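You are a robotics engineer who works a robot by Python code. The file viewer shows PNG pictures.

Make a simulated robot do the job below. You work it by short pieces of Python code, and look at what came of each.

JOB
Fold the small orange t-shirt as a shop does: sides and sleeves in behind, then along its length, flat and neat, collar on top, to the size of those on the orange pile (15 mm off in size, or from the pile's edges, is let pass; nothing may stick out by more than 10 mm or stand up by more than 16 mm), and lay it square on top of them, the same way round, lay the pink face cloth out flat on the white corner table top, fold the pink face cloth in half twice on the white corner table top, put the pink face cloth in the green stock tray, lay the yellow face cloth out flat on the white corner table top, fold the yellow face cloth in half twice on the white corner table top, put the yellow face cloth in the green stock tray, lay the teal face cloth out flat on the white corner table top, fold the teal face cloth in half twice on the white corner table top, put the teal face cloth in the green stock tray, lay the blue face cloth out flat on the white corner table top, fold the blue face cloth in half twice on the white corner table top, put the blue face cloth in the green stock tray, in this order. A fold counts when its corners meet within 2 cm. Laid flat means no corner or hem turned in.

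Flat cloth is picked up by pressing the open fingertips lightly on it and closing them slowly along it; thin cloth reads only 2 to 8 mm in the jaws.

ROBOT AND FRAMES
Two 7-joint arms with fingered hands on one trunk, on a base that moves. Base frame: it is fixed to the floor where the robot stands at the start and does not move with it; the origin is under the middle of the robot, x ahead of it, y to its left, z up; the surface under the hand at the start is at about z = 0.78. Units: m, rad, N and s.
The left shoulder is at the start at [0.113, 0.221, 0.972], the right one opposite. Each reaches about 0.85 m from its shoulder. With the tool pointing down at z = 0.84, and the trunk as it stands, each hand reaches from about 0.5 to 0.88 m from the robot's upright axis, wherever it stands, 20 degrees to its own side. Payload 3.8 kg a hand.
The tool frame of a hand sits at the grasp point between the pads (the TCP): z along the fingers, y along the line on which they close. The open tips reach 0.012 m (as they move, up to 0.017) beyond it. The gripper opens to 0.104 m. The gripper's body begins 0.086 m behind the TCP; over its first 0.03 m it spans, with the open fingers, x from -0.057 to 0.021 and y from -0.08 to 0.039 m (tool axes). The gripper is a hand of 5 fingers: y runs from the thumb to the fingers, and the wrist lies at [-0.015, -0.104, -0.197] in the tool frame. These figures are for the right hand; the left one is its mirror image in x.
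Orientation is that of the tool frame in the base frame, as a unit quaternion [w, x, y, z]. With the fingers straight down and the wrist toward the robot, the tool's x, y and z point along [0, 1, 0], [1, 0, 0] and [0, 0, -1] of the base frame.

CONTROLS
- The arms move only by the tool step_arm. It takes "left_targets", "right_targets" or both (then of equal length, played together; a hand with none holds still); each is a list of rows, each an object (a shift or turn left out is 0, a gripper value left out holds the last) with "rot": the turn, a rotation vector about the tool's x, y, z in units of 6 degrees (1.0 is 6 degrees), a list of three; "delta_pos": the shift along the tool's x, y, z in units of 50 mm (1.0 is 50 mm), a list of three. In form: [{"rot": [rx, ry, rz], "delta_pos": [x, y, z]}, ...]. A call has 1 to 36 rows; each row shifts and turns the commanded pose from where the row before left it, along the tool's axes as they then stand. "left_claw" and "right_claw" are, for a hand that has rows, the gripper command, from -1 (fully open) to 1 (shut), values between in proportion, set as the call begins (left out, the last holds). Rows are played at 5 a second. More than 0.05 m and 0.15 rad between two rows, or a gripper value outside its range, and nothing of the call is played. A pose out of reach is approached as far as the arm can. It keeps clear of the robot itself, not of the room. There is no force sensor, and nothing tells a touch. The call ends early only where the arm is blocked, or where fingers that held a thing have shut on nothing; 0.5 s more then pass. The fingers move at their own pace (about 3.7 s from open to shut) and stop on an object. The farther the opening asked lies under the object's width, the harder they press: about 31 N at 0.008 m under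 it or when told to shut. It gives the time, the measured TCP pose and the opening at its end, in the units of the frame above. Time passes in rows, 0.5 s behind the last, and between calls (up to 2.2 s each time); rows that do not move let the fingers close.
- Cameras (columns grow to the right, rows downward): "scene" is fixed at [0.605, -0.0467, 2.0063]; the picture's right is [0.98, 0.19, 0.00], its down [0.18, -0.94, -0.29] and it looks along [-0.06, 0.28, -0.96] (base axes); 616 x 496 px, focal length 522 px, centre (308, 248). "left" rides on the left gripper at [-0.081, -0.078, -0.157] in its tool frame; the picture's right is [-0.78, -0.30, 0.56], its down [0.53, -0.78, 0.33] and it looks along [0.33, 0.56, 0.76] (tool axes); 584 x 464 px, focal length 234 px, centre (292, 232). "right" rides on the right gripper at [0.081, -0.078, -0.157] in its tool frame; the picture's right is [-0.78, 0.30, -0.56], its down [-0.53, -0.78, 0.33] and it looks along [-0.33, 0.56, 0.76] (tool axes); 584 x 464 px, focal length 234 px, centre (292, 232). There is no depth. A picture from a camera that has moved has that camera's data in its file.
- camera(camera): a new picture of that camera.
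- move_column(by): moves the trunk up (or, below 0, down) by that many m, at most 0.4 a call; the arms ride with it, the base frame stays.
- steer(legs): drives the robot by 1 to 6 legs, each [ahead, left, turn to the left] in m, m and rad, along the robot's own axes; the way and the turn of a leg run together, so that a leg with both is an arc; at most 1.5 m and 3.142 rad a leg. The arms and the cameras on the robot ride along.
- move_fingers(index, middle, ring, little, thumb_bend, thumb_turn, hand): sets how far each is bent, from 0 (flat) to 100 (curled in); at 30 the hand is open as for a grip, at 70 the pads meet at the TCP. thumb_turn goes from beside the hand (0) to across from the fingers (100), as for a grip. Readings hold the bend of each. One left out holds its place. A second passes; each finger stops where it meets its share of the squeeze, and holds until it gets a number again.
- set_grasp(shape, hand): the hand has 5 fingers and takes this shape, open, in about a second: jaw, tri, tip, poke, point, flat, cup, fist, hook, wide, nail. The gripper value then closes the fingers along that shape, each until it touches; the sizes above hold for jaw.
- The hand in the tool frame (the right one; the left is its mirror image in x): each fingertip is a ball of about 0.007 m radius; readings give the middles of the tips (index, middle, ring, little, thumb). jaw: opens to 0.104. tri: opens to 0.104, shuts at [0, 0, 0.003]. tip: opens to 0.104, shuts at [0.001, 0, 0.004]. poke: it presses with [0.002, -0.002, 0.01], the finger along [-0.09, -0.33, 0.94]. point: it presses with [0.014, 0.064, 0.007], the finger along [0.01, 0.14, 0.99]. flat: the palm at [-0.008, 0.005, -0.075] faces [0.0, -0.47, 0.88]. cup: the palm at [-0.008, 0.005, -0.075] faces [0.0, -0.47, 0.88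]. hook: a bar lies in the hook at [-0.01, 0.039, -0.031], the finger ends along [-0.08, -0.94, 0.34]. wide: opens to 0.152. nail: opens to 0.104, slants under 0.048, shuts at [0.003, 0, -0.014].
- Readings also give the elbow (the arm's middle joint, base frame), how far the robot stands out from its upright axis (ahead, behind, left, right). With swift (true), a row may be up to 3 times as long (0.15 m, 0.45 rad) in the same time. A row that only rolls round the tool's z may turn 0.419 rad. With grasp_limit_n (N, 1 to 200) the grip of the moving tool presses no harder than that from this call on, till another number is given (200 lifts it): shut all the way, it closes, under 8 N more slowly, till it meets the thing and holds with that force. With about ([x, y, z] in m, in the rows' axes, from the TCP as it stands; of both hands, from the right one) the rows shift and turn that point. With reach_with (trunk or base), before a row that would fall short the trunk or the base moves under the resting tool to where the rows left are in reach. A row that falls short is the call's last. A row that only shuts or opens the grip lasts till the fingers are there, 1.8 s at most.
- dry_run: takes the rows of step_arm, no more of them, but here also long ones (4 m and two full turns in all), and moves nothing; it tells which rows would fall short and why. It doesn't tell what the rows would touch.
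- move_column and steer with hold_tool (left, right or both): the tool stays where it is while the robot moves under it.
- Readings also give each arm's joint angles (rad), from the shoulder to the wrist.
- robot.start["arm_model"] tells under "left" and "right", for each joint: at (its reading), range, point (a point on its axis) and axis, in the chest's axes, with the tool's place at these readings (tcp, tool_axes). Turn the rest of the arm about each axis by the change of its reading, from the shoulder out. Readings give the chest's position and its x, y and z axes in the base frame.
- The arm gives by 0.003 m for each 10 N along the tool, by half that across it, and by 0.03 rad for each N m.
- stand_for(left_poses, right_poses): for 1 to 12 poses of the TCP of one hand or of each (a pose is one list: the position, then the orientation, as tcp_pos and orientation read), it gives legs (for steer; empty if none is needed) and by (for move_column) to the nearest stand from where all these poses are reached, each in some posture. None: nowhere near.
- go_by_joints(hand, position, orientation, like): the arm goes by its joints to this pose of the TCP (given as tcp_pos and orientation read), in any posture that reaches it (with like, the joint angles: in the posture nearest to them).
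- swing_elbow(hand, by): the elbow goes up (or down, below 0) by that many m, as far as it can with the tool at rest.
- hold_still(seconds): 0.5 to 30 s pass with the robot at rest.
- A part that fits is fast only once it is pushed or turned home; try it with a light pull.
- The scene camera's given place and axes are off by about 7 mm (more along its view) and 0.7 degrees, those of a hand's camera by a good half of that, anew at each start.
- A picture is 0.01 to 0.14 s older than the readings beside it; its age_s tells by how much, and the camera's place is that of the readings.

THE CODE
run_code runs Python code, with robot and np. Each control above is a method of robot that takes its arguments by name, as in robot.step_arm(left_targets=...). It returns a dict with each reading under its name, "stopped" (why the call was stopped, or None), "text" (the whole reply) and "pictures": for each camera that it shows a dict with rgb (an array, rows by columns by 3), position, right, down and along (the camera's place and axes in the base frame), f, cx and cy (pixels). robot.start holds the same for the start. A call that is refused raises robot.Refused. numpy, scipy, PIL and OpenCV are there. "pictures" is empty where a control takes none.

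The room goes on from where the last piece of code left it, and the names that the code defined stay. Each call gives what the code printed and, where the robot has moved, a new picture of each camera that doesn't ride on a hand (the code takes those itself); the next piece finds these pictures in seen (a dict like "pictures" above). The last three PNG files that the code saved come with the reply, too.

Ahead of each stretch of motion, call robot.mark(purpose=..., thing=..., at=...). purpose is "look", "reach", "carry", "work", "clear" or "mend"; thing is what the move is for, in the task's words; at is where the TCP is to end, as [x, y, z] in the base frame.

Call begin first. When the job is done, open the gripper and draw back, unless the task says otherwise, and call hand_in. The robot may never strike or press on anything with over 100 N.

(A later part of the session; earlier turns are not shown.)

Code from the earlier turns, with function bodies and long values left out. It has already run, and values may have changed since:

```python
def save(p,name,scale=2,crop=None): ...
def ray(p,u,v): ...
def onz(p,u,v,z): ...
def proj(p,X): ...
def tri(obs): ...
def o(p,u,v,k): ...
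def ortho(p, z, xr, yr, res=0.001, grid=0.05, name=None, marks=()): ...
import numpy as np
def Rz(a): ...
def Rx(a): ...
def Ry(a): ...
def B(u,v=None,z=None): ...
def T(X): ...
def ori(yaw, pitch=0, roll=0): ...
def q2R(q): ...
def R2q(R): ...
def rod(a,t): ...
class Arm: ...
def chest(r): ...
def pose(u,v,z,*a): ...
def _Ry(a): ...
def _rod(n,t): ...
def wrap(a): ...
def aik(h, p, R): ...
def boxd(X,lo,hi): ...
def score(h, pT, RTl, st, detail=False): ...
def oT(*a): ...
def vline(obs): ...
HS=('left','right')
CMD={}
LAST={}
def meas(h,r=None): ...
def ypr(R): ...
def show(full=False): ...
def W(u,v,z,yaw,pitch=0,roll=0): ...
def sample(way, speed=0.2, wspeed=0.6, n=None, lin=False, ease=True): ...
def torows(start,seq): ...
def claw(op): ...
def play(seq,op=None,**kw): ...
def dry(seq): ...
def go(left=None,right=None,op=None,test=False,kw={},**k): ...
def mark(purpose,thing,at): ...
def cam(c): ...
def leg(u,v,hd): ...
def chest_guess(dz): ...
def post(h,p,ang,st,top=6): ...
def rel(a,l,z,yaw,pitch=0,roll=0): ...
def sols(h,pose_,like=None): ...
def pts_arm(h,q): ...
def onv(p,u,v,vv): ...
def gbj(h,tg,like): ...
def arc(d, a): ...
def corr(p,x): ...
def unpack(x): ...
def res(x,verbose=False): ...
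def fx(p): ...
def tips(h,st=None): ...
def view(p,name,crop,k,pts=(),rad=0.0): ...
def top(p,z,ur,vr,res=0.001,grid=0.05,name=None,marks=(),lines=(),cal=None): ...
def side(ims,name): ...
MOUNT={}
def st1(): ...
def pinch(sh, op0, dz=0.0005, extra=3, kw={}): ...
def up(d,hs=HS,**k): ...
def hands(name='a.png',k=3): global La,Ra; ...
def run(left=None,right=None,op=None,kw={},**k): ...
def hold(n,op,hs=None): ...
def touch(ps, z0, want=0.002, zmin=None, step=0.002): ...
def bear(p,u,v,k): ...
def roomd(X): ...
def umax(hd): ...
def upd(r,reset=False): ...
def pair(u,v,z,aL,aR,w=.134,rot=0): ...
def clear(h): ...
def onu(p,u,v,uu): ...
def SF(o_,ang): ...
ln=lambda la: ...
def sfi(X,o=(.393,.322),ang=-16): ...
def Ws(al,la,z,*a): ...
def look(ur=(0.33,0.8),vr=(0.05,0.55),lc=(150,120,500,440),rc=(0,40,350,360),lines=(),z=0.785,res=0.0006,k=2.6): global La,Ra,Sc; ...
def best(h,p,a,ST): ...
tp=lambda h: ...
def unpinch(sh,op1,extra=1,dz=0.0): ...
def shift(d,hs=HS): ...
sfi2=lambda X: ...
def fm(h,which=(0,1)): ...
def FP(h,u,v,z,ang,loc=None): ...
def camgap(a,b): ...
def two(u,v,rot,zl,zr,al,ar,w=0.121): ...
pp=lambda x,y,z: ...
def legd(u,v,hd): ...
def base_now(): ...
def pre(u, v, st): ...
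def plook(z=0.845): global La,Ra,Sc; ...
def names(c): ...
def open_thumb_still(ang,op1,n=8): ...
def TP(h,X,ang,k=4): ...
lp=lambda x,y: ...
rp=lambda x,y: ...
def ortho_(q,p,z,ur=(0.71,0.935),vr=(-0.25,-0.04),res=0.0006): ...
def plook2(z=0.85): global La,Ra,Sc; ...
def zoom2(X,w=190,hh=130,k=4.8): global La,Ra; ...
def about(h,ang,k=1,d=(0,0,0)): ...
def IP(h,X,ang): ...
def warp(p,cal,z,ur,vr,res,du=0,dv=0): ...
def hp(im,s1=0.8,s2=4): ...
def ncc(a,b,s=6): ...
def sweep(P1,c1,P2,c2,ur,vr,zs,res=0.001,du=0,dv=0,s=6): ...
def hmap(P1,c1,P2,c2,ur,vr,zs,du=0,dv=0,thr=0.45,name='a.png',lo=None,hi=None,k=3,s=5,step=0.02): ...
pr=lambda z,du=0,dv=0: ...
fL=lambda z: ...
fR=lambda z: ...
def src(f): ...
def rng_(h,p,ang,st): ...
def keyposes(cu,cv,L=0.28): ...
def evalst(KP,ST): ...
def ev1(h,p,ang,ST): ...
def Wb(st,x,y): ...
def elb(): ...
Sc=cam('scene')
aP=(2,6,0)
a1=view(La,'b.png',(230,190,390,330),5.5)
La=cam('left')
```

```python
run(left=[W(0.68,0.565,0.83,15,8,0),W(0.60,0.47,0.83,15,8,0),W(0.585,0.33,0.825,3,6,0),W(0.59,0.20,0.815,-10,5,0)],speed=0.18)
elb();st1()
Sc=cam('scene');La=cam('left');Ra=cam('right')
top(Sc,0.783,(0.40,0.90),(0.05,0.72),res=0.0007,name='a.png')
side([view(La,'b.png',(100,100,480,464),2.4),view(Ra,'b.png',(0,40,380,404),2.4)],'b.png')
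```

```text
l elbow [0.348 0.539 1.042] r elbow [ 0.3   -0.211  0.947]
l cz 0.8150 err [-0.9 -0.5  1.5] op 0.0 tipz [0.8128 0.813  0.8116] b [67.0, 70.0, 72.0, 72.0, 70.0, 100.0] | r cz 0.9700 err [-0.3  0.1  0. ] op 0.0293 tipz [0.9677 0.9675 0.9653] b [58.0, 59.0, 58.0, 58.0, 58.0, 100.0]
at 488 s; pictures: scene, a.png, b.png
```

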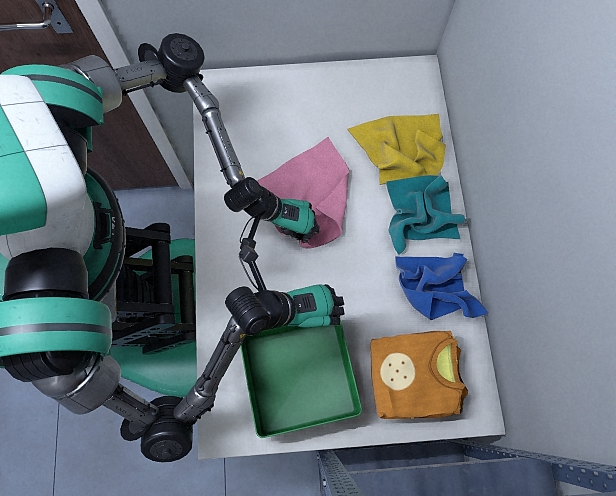

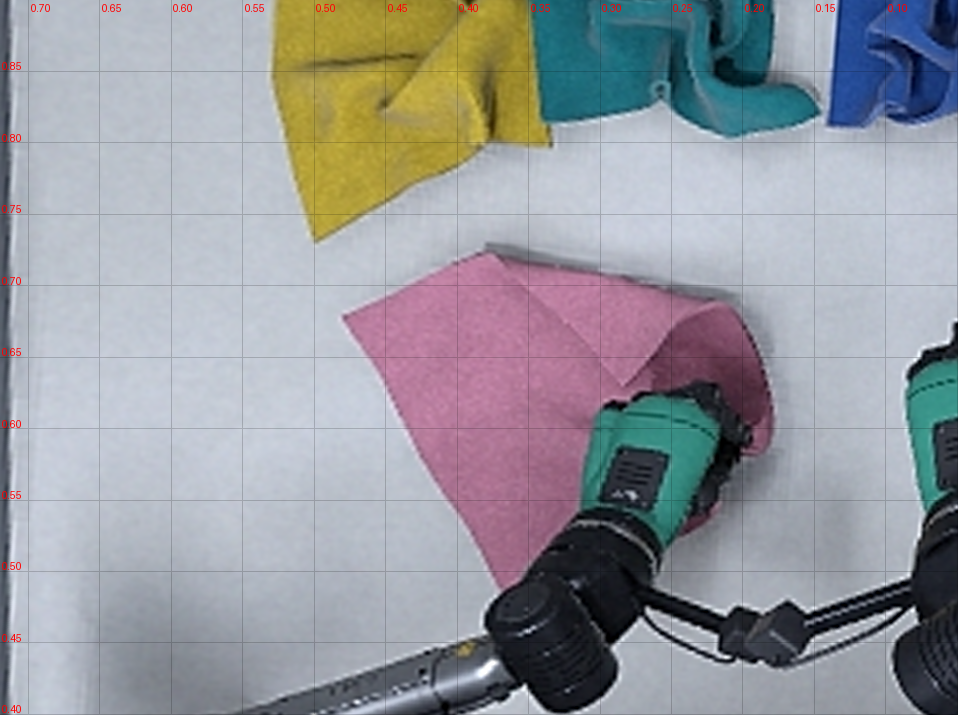

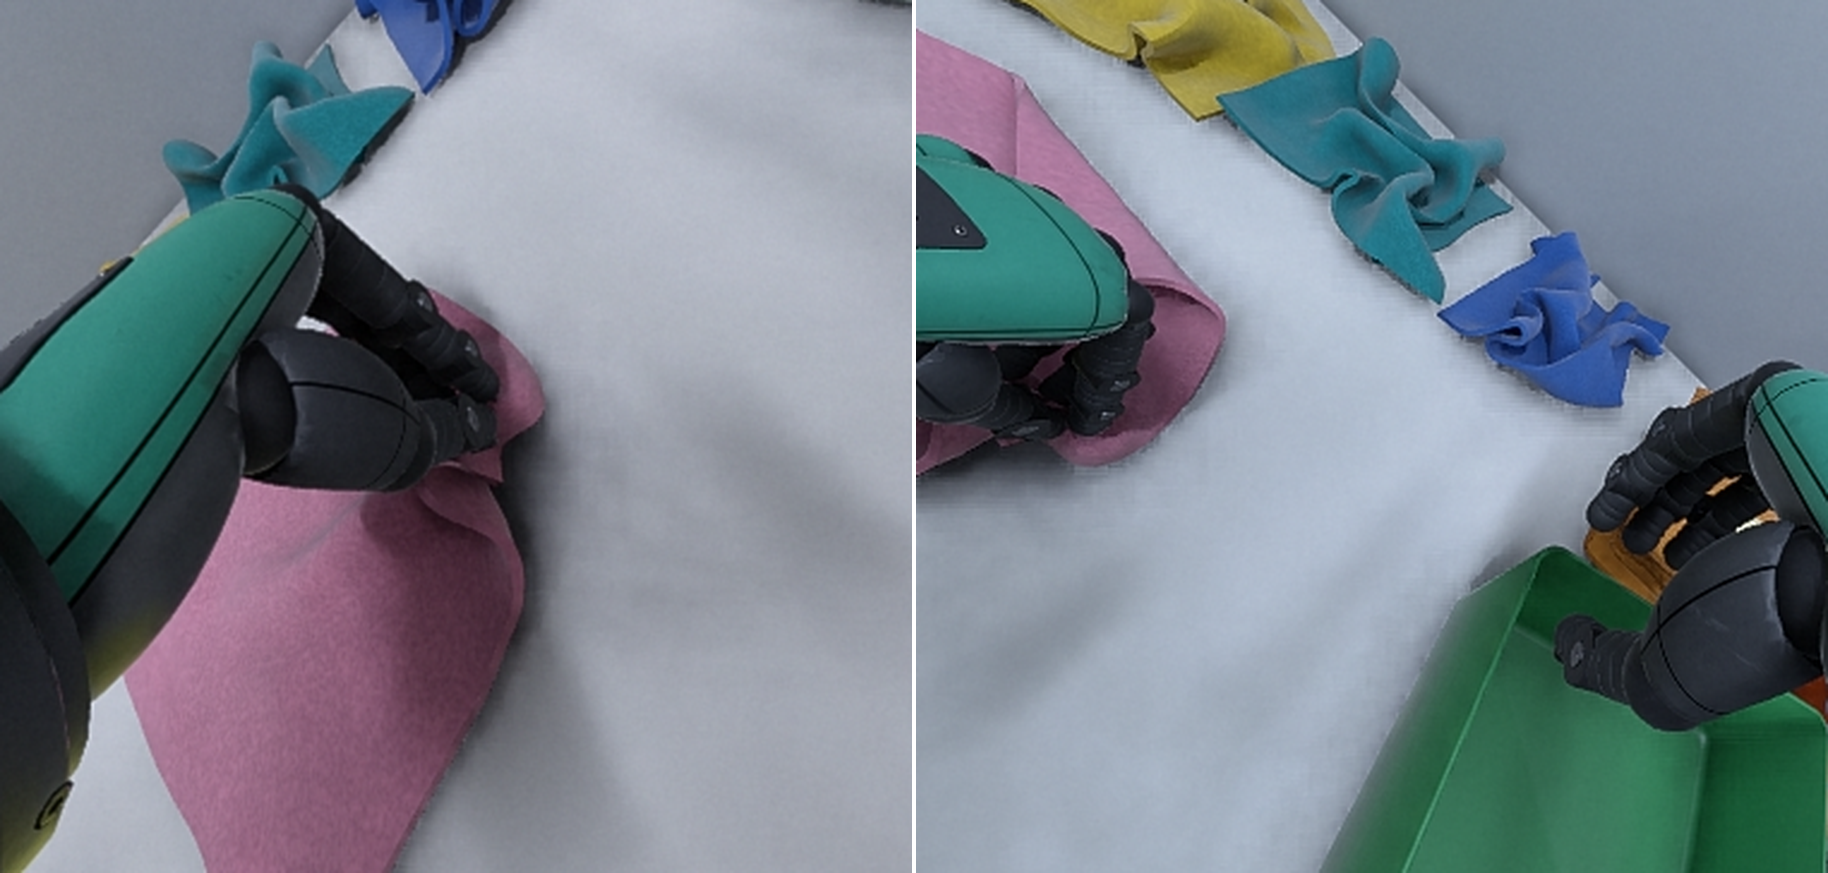

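```python
run(left=[W(0.605,0.165,0.806,-10,5,0),W(0.612,0.150,0.794,-10,5,0)],speed=0.1)
mark('clear','pink face cloth',W(0.50,0.32,0.90,-10,5))
hold(5,{'left':0.04})
run(left=[W(0.61,0.153,0.83,-10,5,0),W(0.56,0.25,0.89,-10,4,0),W(0.53,0.33,0.90,-10,3,0)],speed=0.15)
elb();st1()
Sc=cam('scene');La=cam('left');Ra=cam('right')
side([top(Sc,0.783,(0.40,0.82),(0.05,0.52),res=0.0007),top(La,0.783,(0.40,0.82),(0.05,0.52),res=0.0007,cal=MOUNT['left'])],'a.png')
side([view(La,'b.png',(150,60,530,424),2.4),view(Ra,'b.png',(0,40,380,404),2.4)],'b.png')
```

```text
l elbow [0.241 0.642 1.117] r elbow [ 0.298 -0.211  0.948]
l cz 0.9000 err [-1.6 -0.2  1.4] op 0.0414 tipz [0.8992 0.899  0.8975] b [55.0, 55.0, 55.0, 55.0, 53.0, 100.0] | r cz 0.9700 err [-0.4  0.2 -0.1] op 0.0293 tipz [0.9676 0.9673 0.9652] b [58.0, 59.0, 58.0, 58.0, 58.0, 100.0]
at 494 s; pictures: scene, a.png, b.png
```

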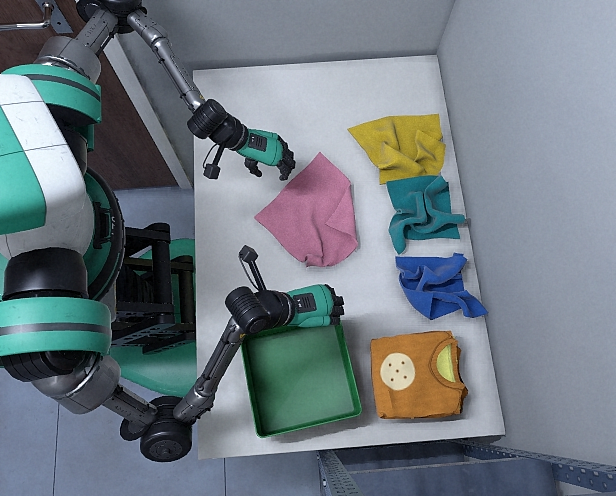

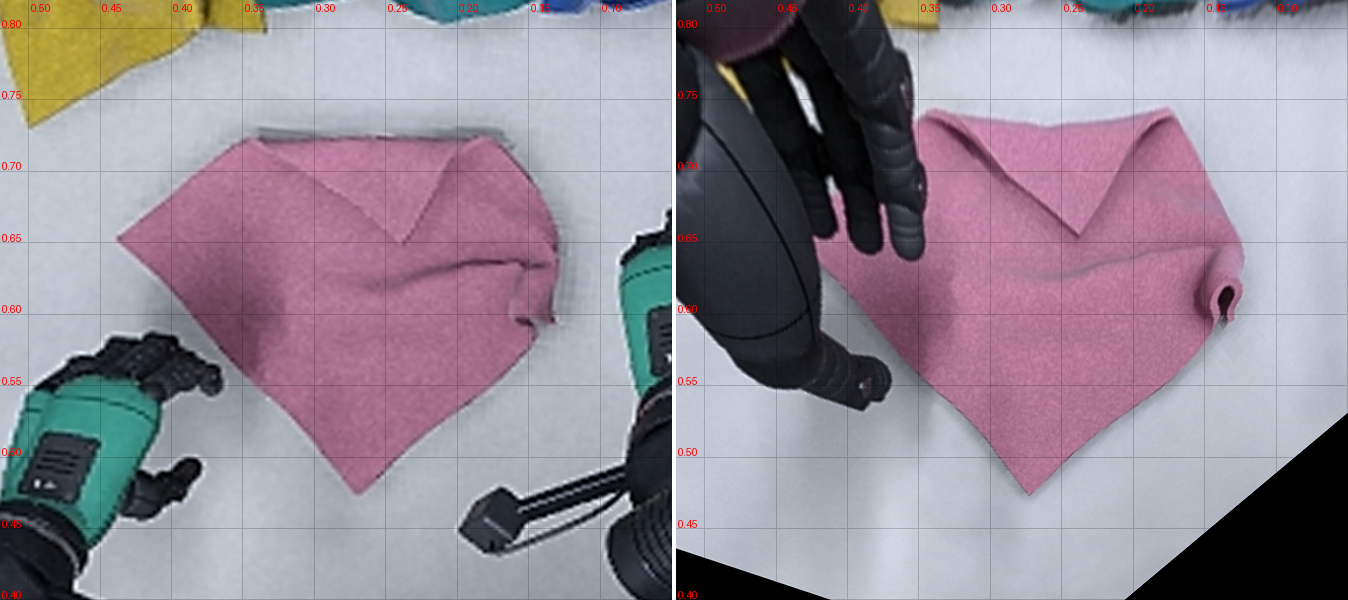

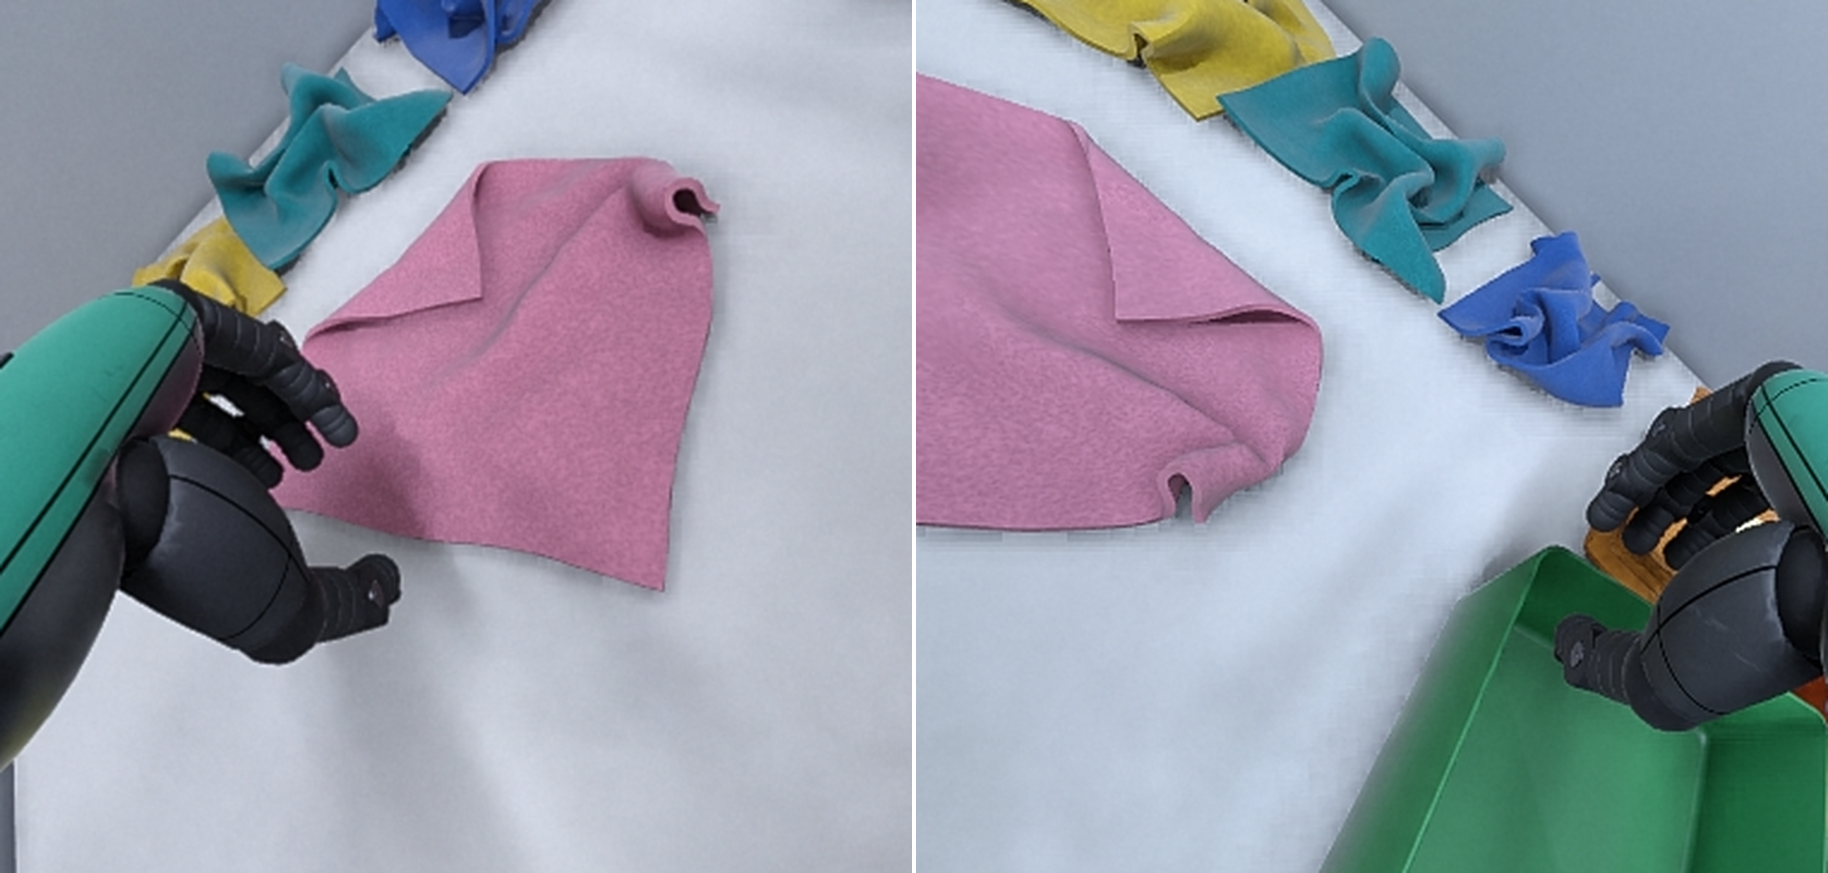

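```python
mark('reach','pink face cloth',W(0.503,0.272,0.79,0,2))
upd(robot.swing_elbow(hand='left',by=-0.09));elb()
d,a=leg(0.05,0.11,0);upd(robot.steer(legs=[arc(d,a)]),True)
print(base_now(),{h:T(CMD[h][0]).round(3) for h in HS});elb()
aL=(0,2,0);aR=(88,2,0)
run(left=[W(0.50,0.272,0.86,*aL),W(0.503,0.272,0.825,*aL)],right=[W(0.58,0.06,0.94,50,4,0),W(0.612,0.14,0.85,*aR)],op={'left':0.032,'right':0.036},speed=0.15,wspeed=0.7)
elb();st1();clear('left');clear('right')
Sc=cam('scene');La=cam('left');Ra=cam('right')
side([top(La,0.783,(0.44,0.70),(0.08,0.36),res=0.00032,grid=0.02,cal=MOUNT['left']),top(Ra,0.79,(0.44,0.70),(0.08,0.36),res=0.00032,grid=0.02,cal=MOUNT['right'])],'a.png')
```

```text
l elbow [0.217 0.617 1.03 ] r elbow [ 0.298 -0.211  0.948]
(np.float64(0.047378224730970586), np.float64(0.1147106961941285), np.float64(0.37093092512380466)) {'left': array([0.472, 0.272, 0.902]), 'right': array([ 0.527, -0.061,  0.971])}
l elbow [0.176 0.576 1.031] r elbow [ 0.218 -0.256  0.948]
l elbow [0.184 0.542 0.986] r elbow [ 0.334 -0.12   1.004]
l cz 0.8250 err [ 1.7  1.3 -1. ] op 0.0316 tipz [0.8206 0.8206 0.8196] b [58.0, 58.0, 58.0, 58.0, 58.0, 100.0] | r cz 0.8500 err [ 1.7  1.8 -0.9] op 0.034 tipz [0.8459 0.8458 0.8457] b [56.0, 56.0, 56.0, 56.0, 57.0, 100.0]
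left clearance 0.103 at [0.18 0.54 0.99] wrist [0.394 0.29  1.018]
right clearance 0.086 at [ 0.36 -0.11  1.01] wrist [0.625 0.031 1.042]
at 500 s; pictures: scene, a.png
```

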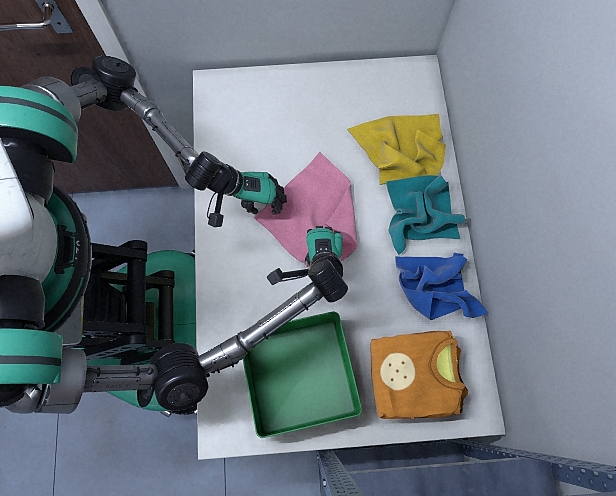

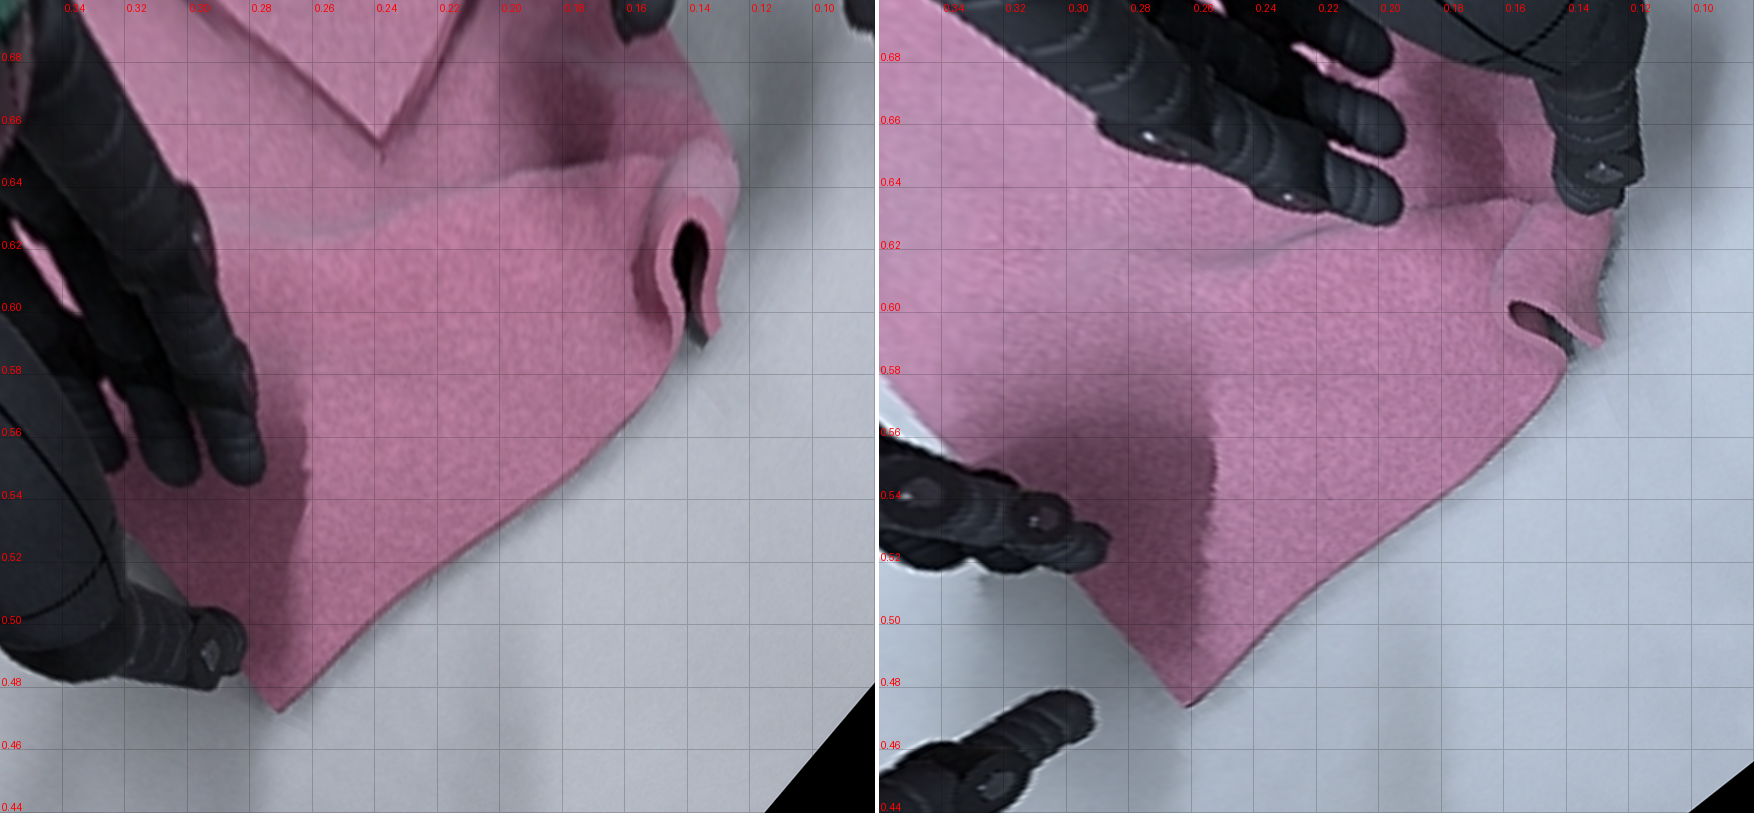

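```python
run(left=[W(0.5025,0.268,0.80,*aL),W(0.5025,0.268,0.7908,*aL)],right=[W(0.609,0.136,0.81,*aR),W(0.609,0.136,0.794,*aR)],speed=0.07)
st1();print(tp('left'))
pinch({'left':0,'right':0},0.033,dz=0.0005,kw=dict(grasp_limit_n=15))
st1();print(tp('left'))
La=cam('left');Ra=cam('right');side([view(La,'b.png',(230,190,390,330),5.5),view(Ra,'b.png',(194,190,354,330),5.5)],'b.png')
```

```text
l cz 0.7908 err [1.8 0.8 0.3] op 0.0325 tipz [0.7876 0.7877 0.7867] b [58.0, 58.0, 58.0, 58.0, 57.0, 100.0] | r cz 0.7940 err [ 1.4  0.5 -1.5] op 0.0342 tipz [0.7893 0.7892 0.7891] b [56.0, 56.0, 56.0, 56.0, 57.0, 100.0]
[array([0.52687542, 0.26358688]), array([0.52725193, 0.27898538]), array([0.52731845, 0.29629623]), array([0.47990829, 0.26902798])]
l cz 0.7913 err [2.  0.1 0.8] op 0.0 tipz [0.7883 0.7873 0.7878] b [70.0, 70.0, 72.0, 72.0, 70.0, 100.0] | r cz 0.7945 err [ 0.7  1.  -1.2] op 0.0 tipz [0.7887 0.7877 0.7885] b [68.0, 70.0, 72.0, 72.0, 69.0, 100.0]
[array([0.5090097 , 0.26306894]), array([0.50985223, 0.27915639]), array([0.504583  , 0.29643151]), array([0.49565923, 0.26905692])]
at 506 s; pictures: scene, b.png
```

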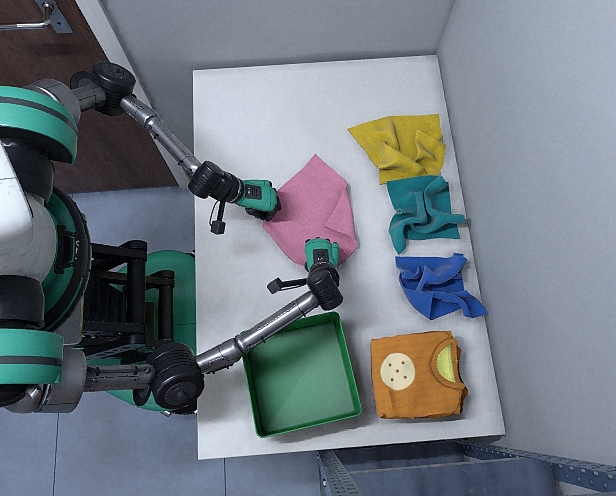

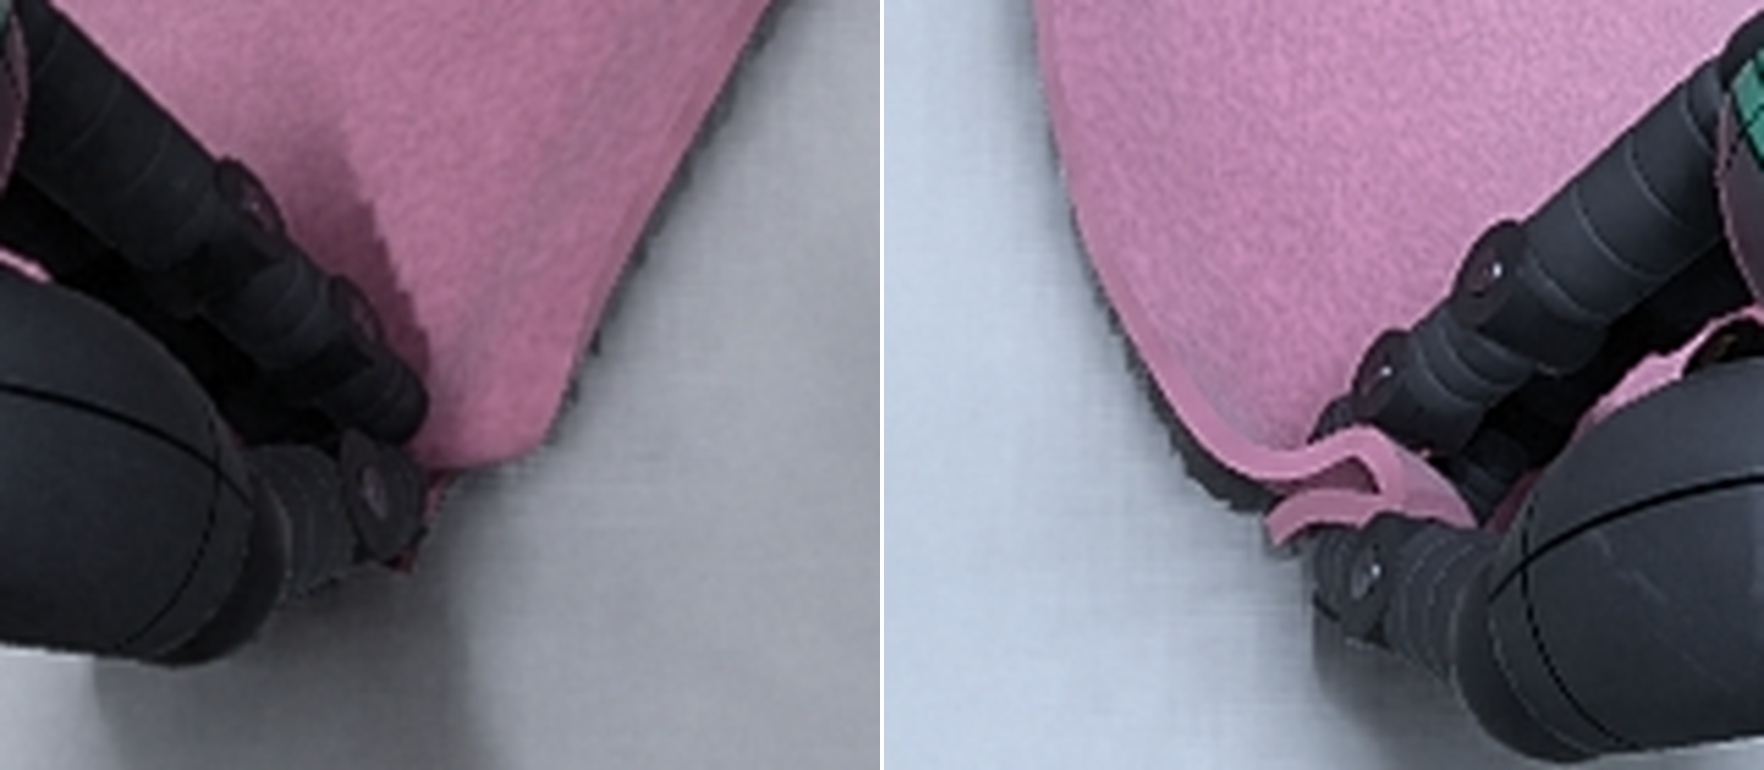

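```python
mark('work','pink face cloth',W(0.68,0.33,1.07,-45,20))
run(left=[W(0.504,0.268,0.803,*aL),W(0.512,0.272,0.835,-4,3,0)],right=[W(0.609,0.136,0.806,*aR),W(0.609,0.134,0.835,84,3,0)],speed=0.1)
st1()
La=cam('left');Ra=cam('right');side([view(La,'b.png',(230,190,390,330),5.5),view(Ra,'b.png',(40,180,360,400),3.5)],'b.png')
```

```text
l cz 0.8350 err [ 1.9  1.3 -0.6] op 0.0 tipz [0.8306 0.8298 0.83  ] b [70.0, 70.0, 72.0, 72.0, 70.0, 100.0] | r cz 0.8350 err [ 1.2  1.4 -1.7] op 0.0 tipz [0.8285 0.8277 0.8302] b [68.0, 70.0, 72.0, 72.0, 69.0, 100.0]
at 507 s; pictures: scene
```

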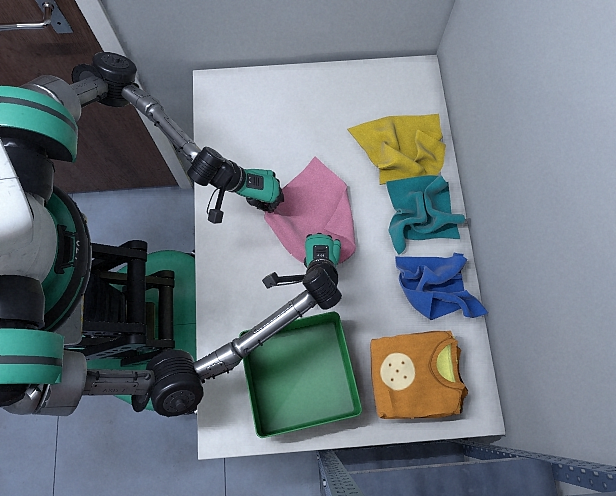

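```python
side([view(La,'x.png',(230,190,390,330),5.5),view(Ra,'x.png',(40,180,360,400),3.0)],'b.png')
```

```text
at 507 s; pictures: x.png, b.png
```

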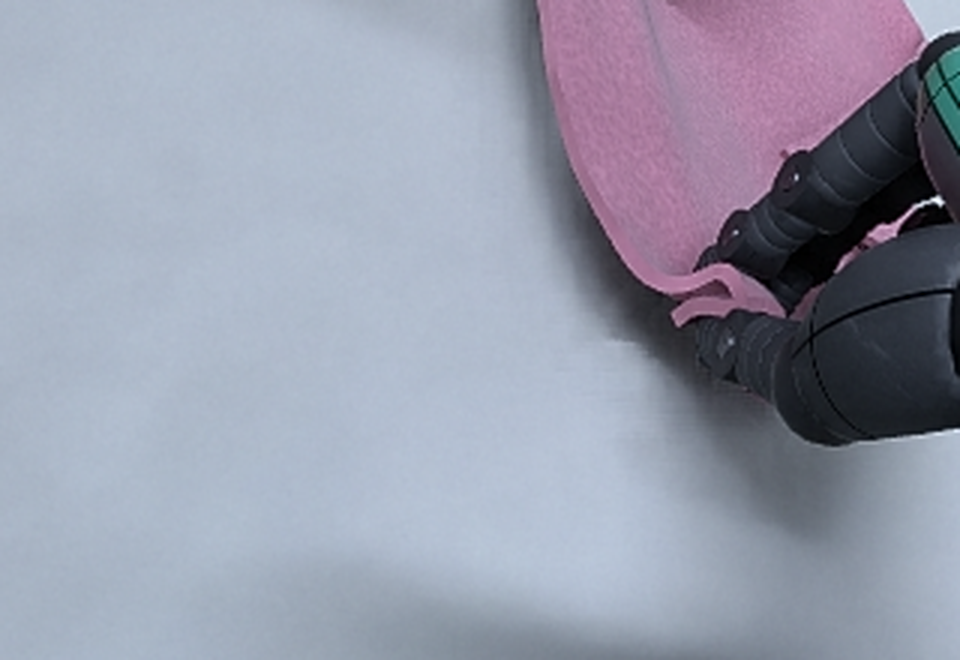

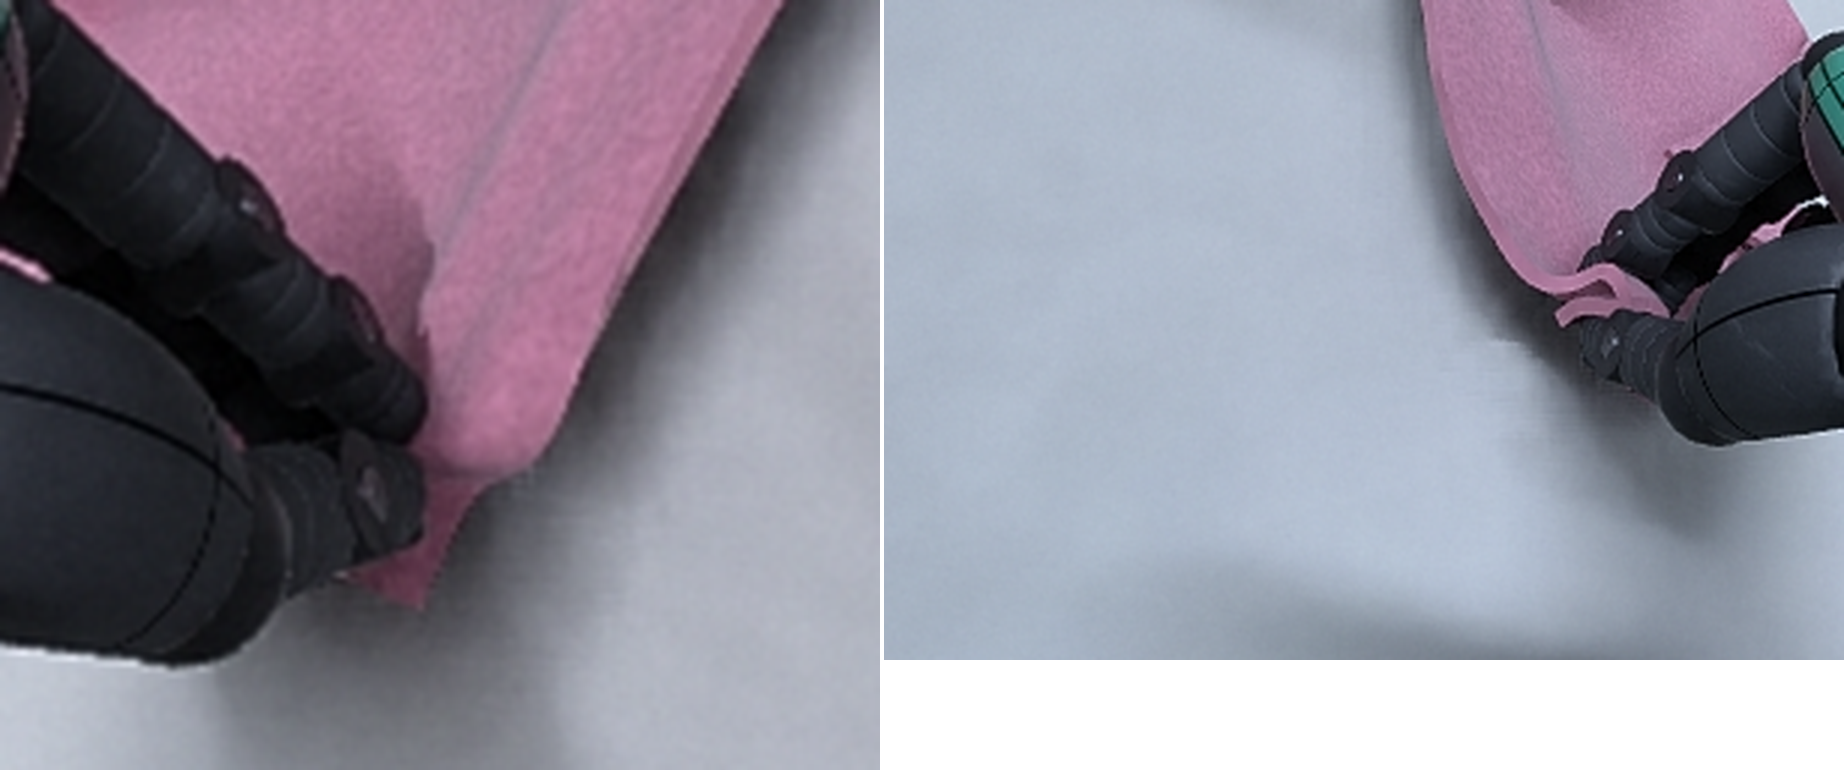

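```python
def sym(u,v,z,w,rot=0,yaw=45,pitch=5):
    a=np.radians(rot);d=np.array([-np.sin(a),np.cos(a)])*w/2
    return W(u+d[0],v+d[1],z,rot-yaw,pitch,0),W(u-d[0],v-d[1],z,rot+yaw,pitch,0)
def LR(ps): return dict(left=[p[0] for p in ps],right=[p[1] for p in ps])
run(**LR([sym(0.60,0.21,0.92,0.174,22,45,5),sym(0.68,0.22,1.02,0.178,5,45,10),sym(0.745,0.22,1.045,0.178,0,42,15)]),speed=0.18)
st1();elb()
La=cam('left');Ra=cam('right');side([view(La,'b.png',(200,100,584,464),2.3),view(Ra,'b.png',(0,100,384,464),2.3)],'b.png')
```

```text
l cz 1.0450 err [ 1.8  0.2 -1. ] op 0.0 tipz [1.0411 1.0391 1.0402] b [70.0, 70.0, 72.0, 72.0, 70.0, 100.0] | r cz 1.0450 err [ 2.1  1.8 -1.9] op 0.0 tipz [1.0393 1.039  1.0376] b [68.0, 70.0, 72.0, 72.0, 69.0, 100.0]
l elbow [0.339 0.467 1.092] r elbow [ 0.374 -0.122  1.085]
at 510 s; pictures: scene, b.png
```

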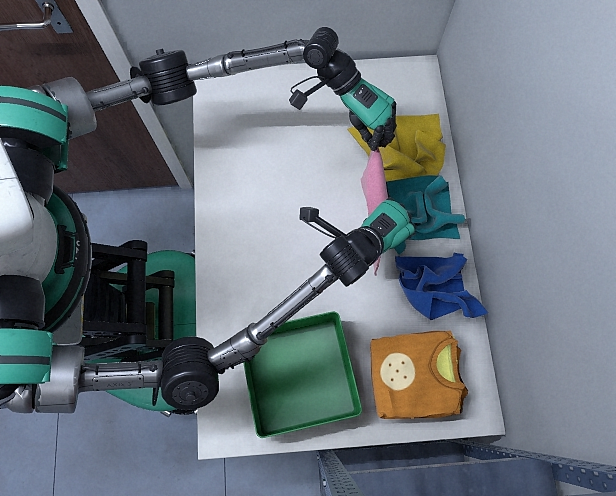

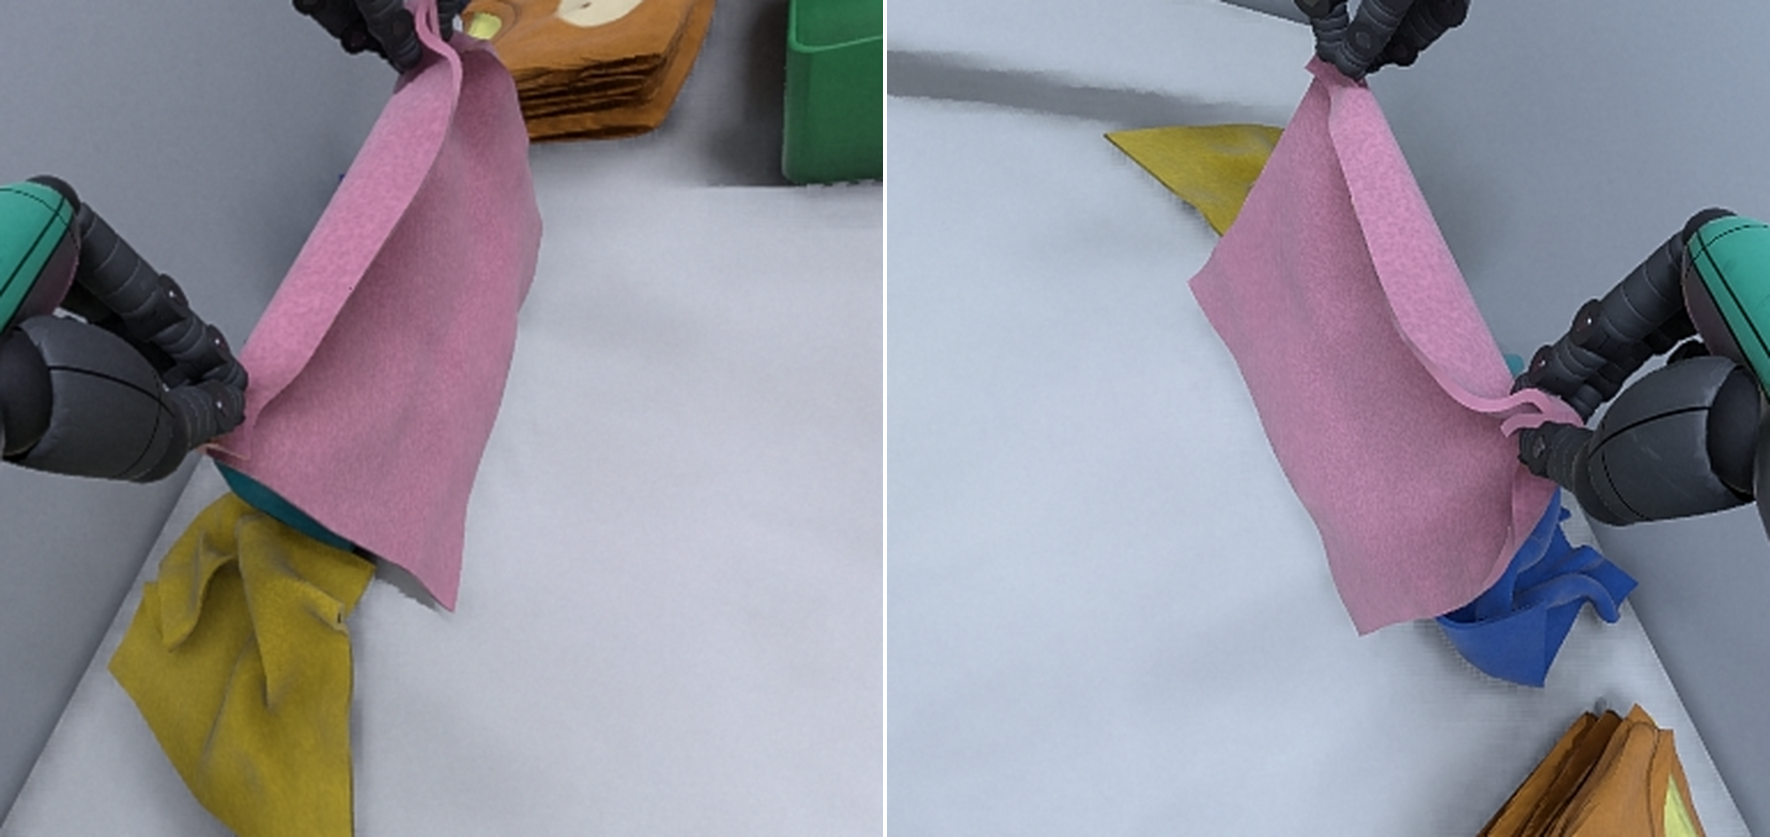

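```python
Lc=corr(La,MOUNT['left']);Rc=corr(Ra,MOUNT['right'])
def tri2(obs):
    A_=np.zeros((3,3));b_=np.zeros(3)
    for p,x,y in obs:
        d=np.array(p['along'])+np.array(p['right'])*(x-p['cx'])/p['f']+np.array(p['down'])*(y-p['cy'])/p['f'];d/=np.linalg.norm(d)
        M=np.eye(3)-np.outer(d,d);A_+=M;b_+=M@np.array(p['position'])
    return T(np.linalg.solve(A_,b_))
print(tri2([(Lc,397,365.2),(Rc,131.3,223)]),tri2([(Lc,200+541/2.3,100+232/2.3),(Rc,(1360-887)/2.3,100+634/2.3)]))
```

```text
[0.73265658 0.3379887  0.81208915] [0.75093101 0.08726466 0.83349454]
at 510 s; pictures: none, as the robot has not moved
```

```python
run(**LR([sym(0.77,0.22,1.012,0.178,0,42,15),sym(0.745,0.22,0.99,0.178,0,42,15),sym(0.69,0.22,0.962,0.178,0,42,17),sym(0.625,0.22,0.90,0.178,0,42,20),sym(0.565,0.22,0.845,0.178,0,42,20),sym(0.53,0.22,0.817,0.178,0,42,15)]),speed=0.15)
st1();elb()
Sc=cam('scene');La=cam('left');Ra=cam('right');side([view(La,'b.png',(200,0,584,364),2.3),view(Ra,'b.png',(0,0,384,364),2.3)],'b.png')
```

```text
l cz 0.8170 err [ 1.4  0.9 -1. ] op 0.0 tipz [0.8132 0.8111 0.8121] b [70.0, 70.0, 72.0, 72.0, 70.0, 100.0] | r cz 0.8170 err [ 1.5  0.6 -1.6] op 0.0 tipz [0.8116 0.8113 0.8099] b [68.0, 70.0, 72.0, 72.0, 69.0, 100.0]
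l elbow [0.14  0.578 1.016] r elbow [ 0.208 -0.217  0.922]
at 515 s; pictures: scene, b.png
```

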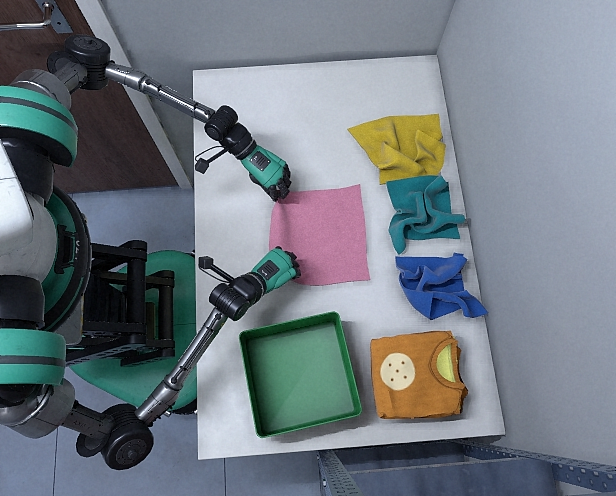

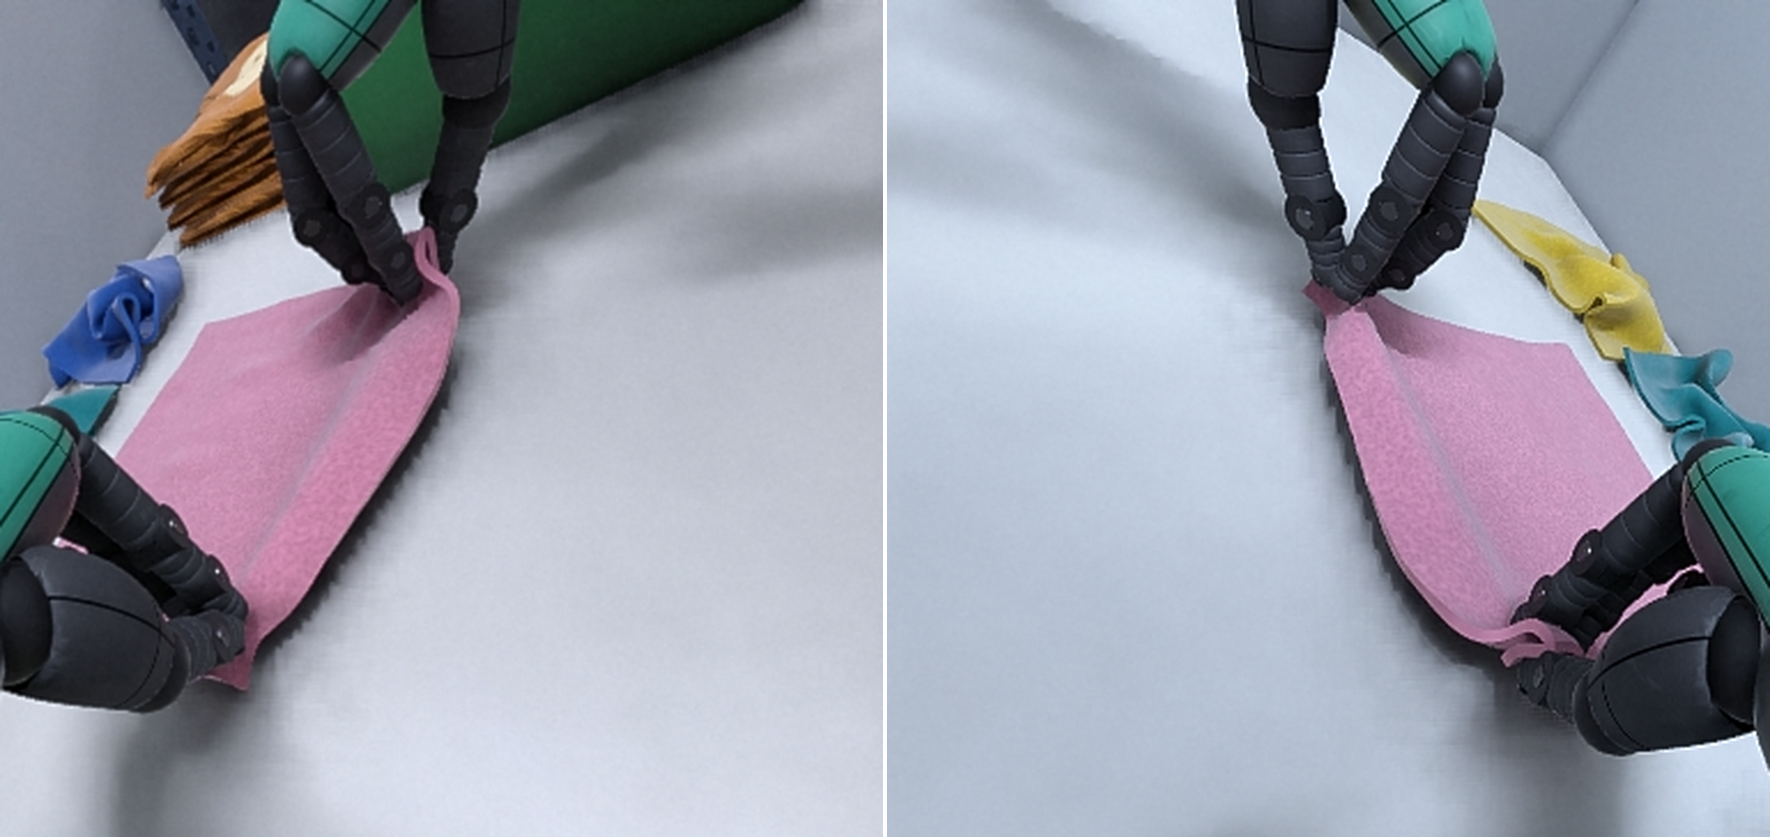

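```python
mark('clear','pink face cloth',sym(0.53,0.22,0.87,0.2)[0])
hold(6,{'left':0.036,'right':0.036})
run(**LR([sym(0.53,0.22,0.84,0.182,0,42,12),sym(0.555,0.22,0.89,0.20,0,35,5)]),speed=0.15)
st1();elb()
Sc=cam('scene');La=cam('left');Ra=cam('right');side([view(La,'b.png',(200,30,584,394),2.3),view(Ra,'b.png',(0,30,384,394),2.3)],'b.png')
```

```text
l cz 0.8900 err [ 1.5  0.2 -1.8] op 0.033 tipz [0.8856 0.886  0.8818] b [56.0, 56.0, 56.0, 56.0, 58.0, 100.0] | r cz 0.8900 err [ 2.1  0.4 -1.4] op 0.0366 tipz [0.8865 0.8871 0.8835] b [56.0, 56.0, 56.0, 56.0, 56.0, 100.0]
l elbow [0.187 0.569 1.024] r elbow [ 0.266 -0.188  0.947]
at 520 s; pictures: scene, b.png
```

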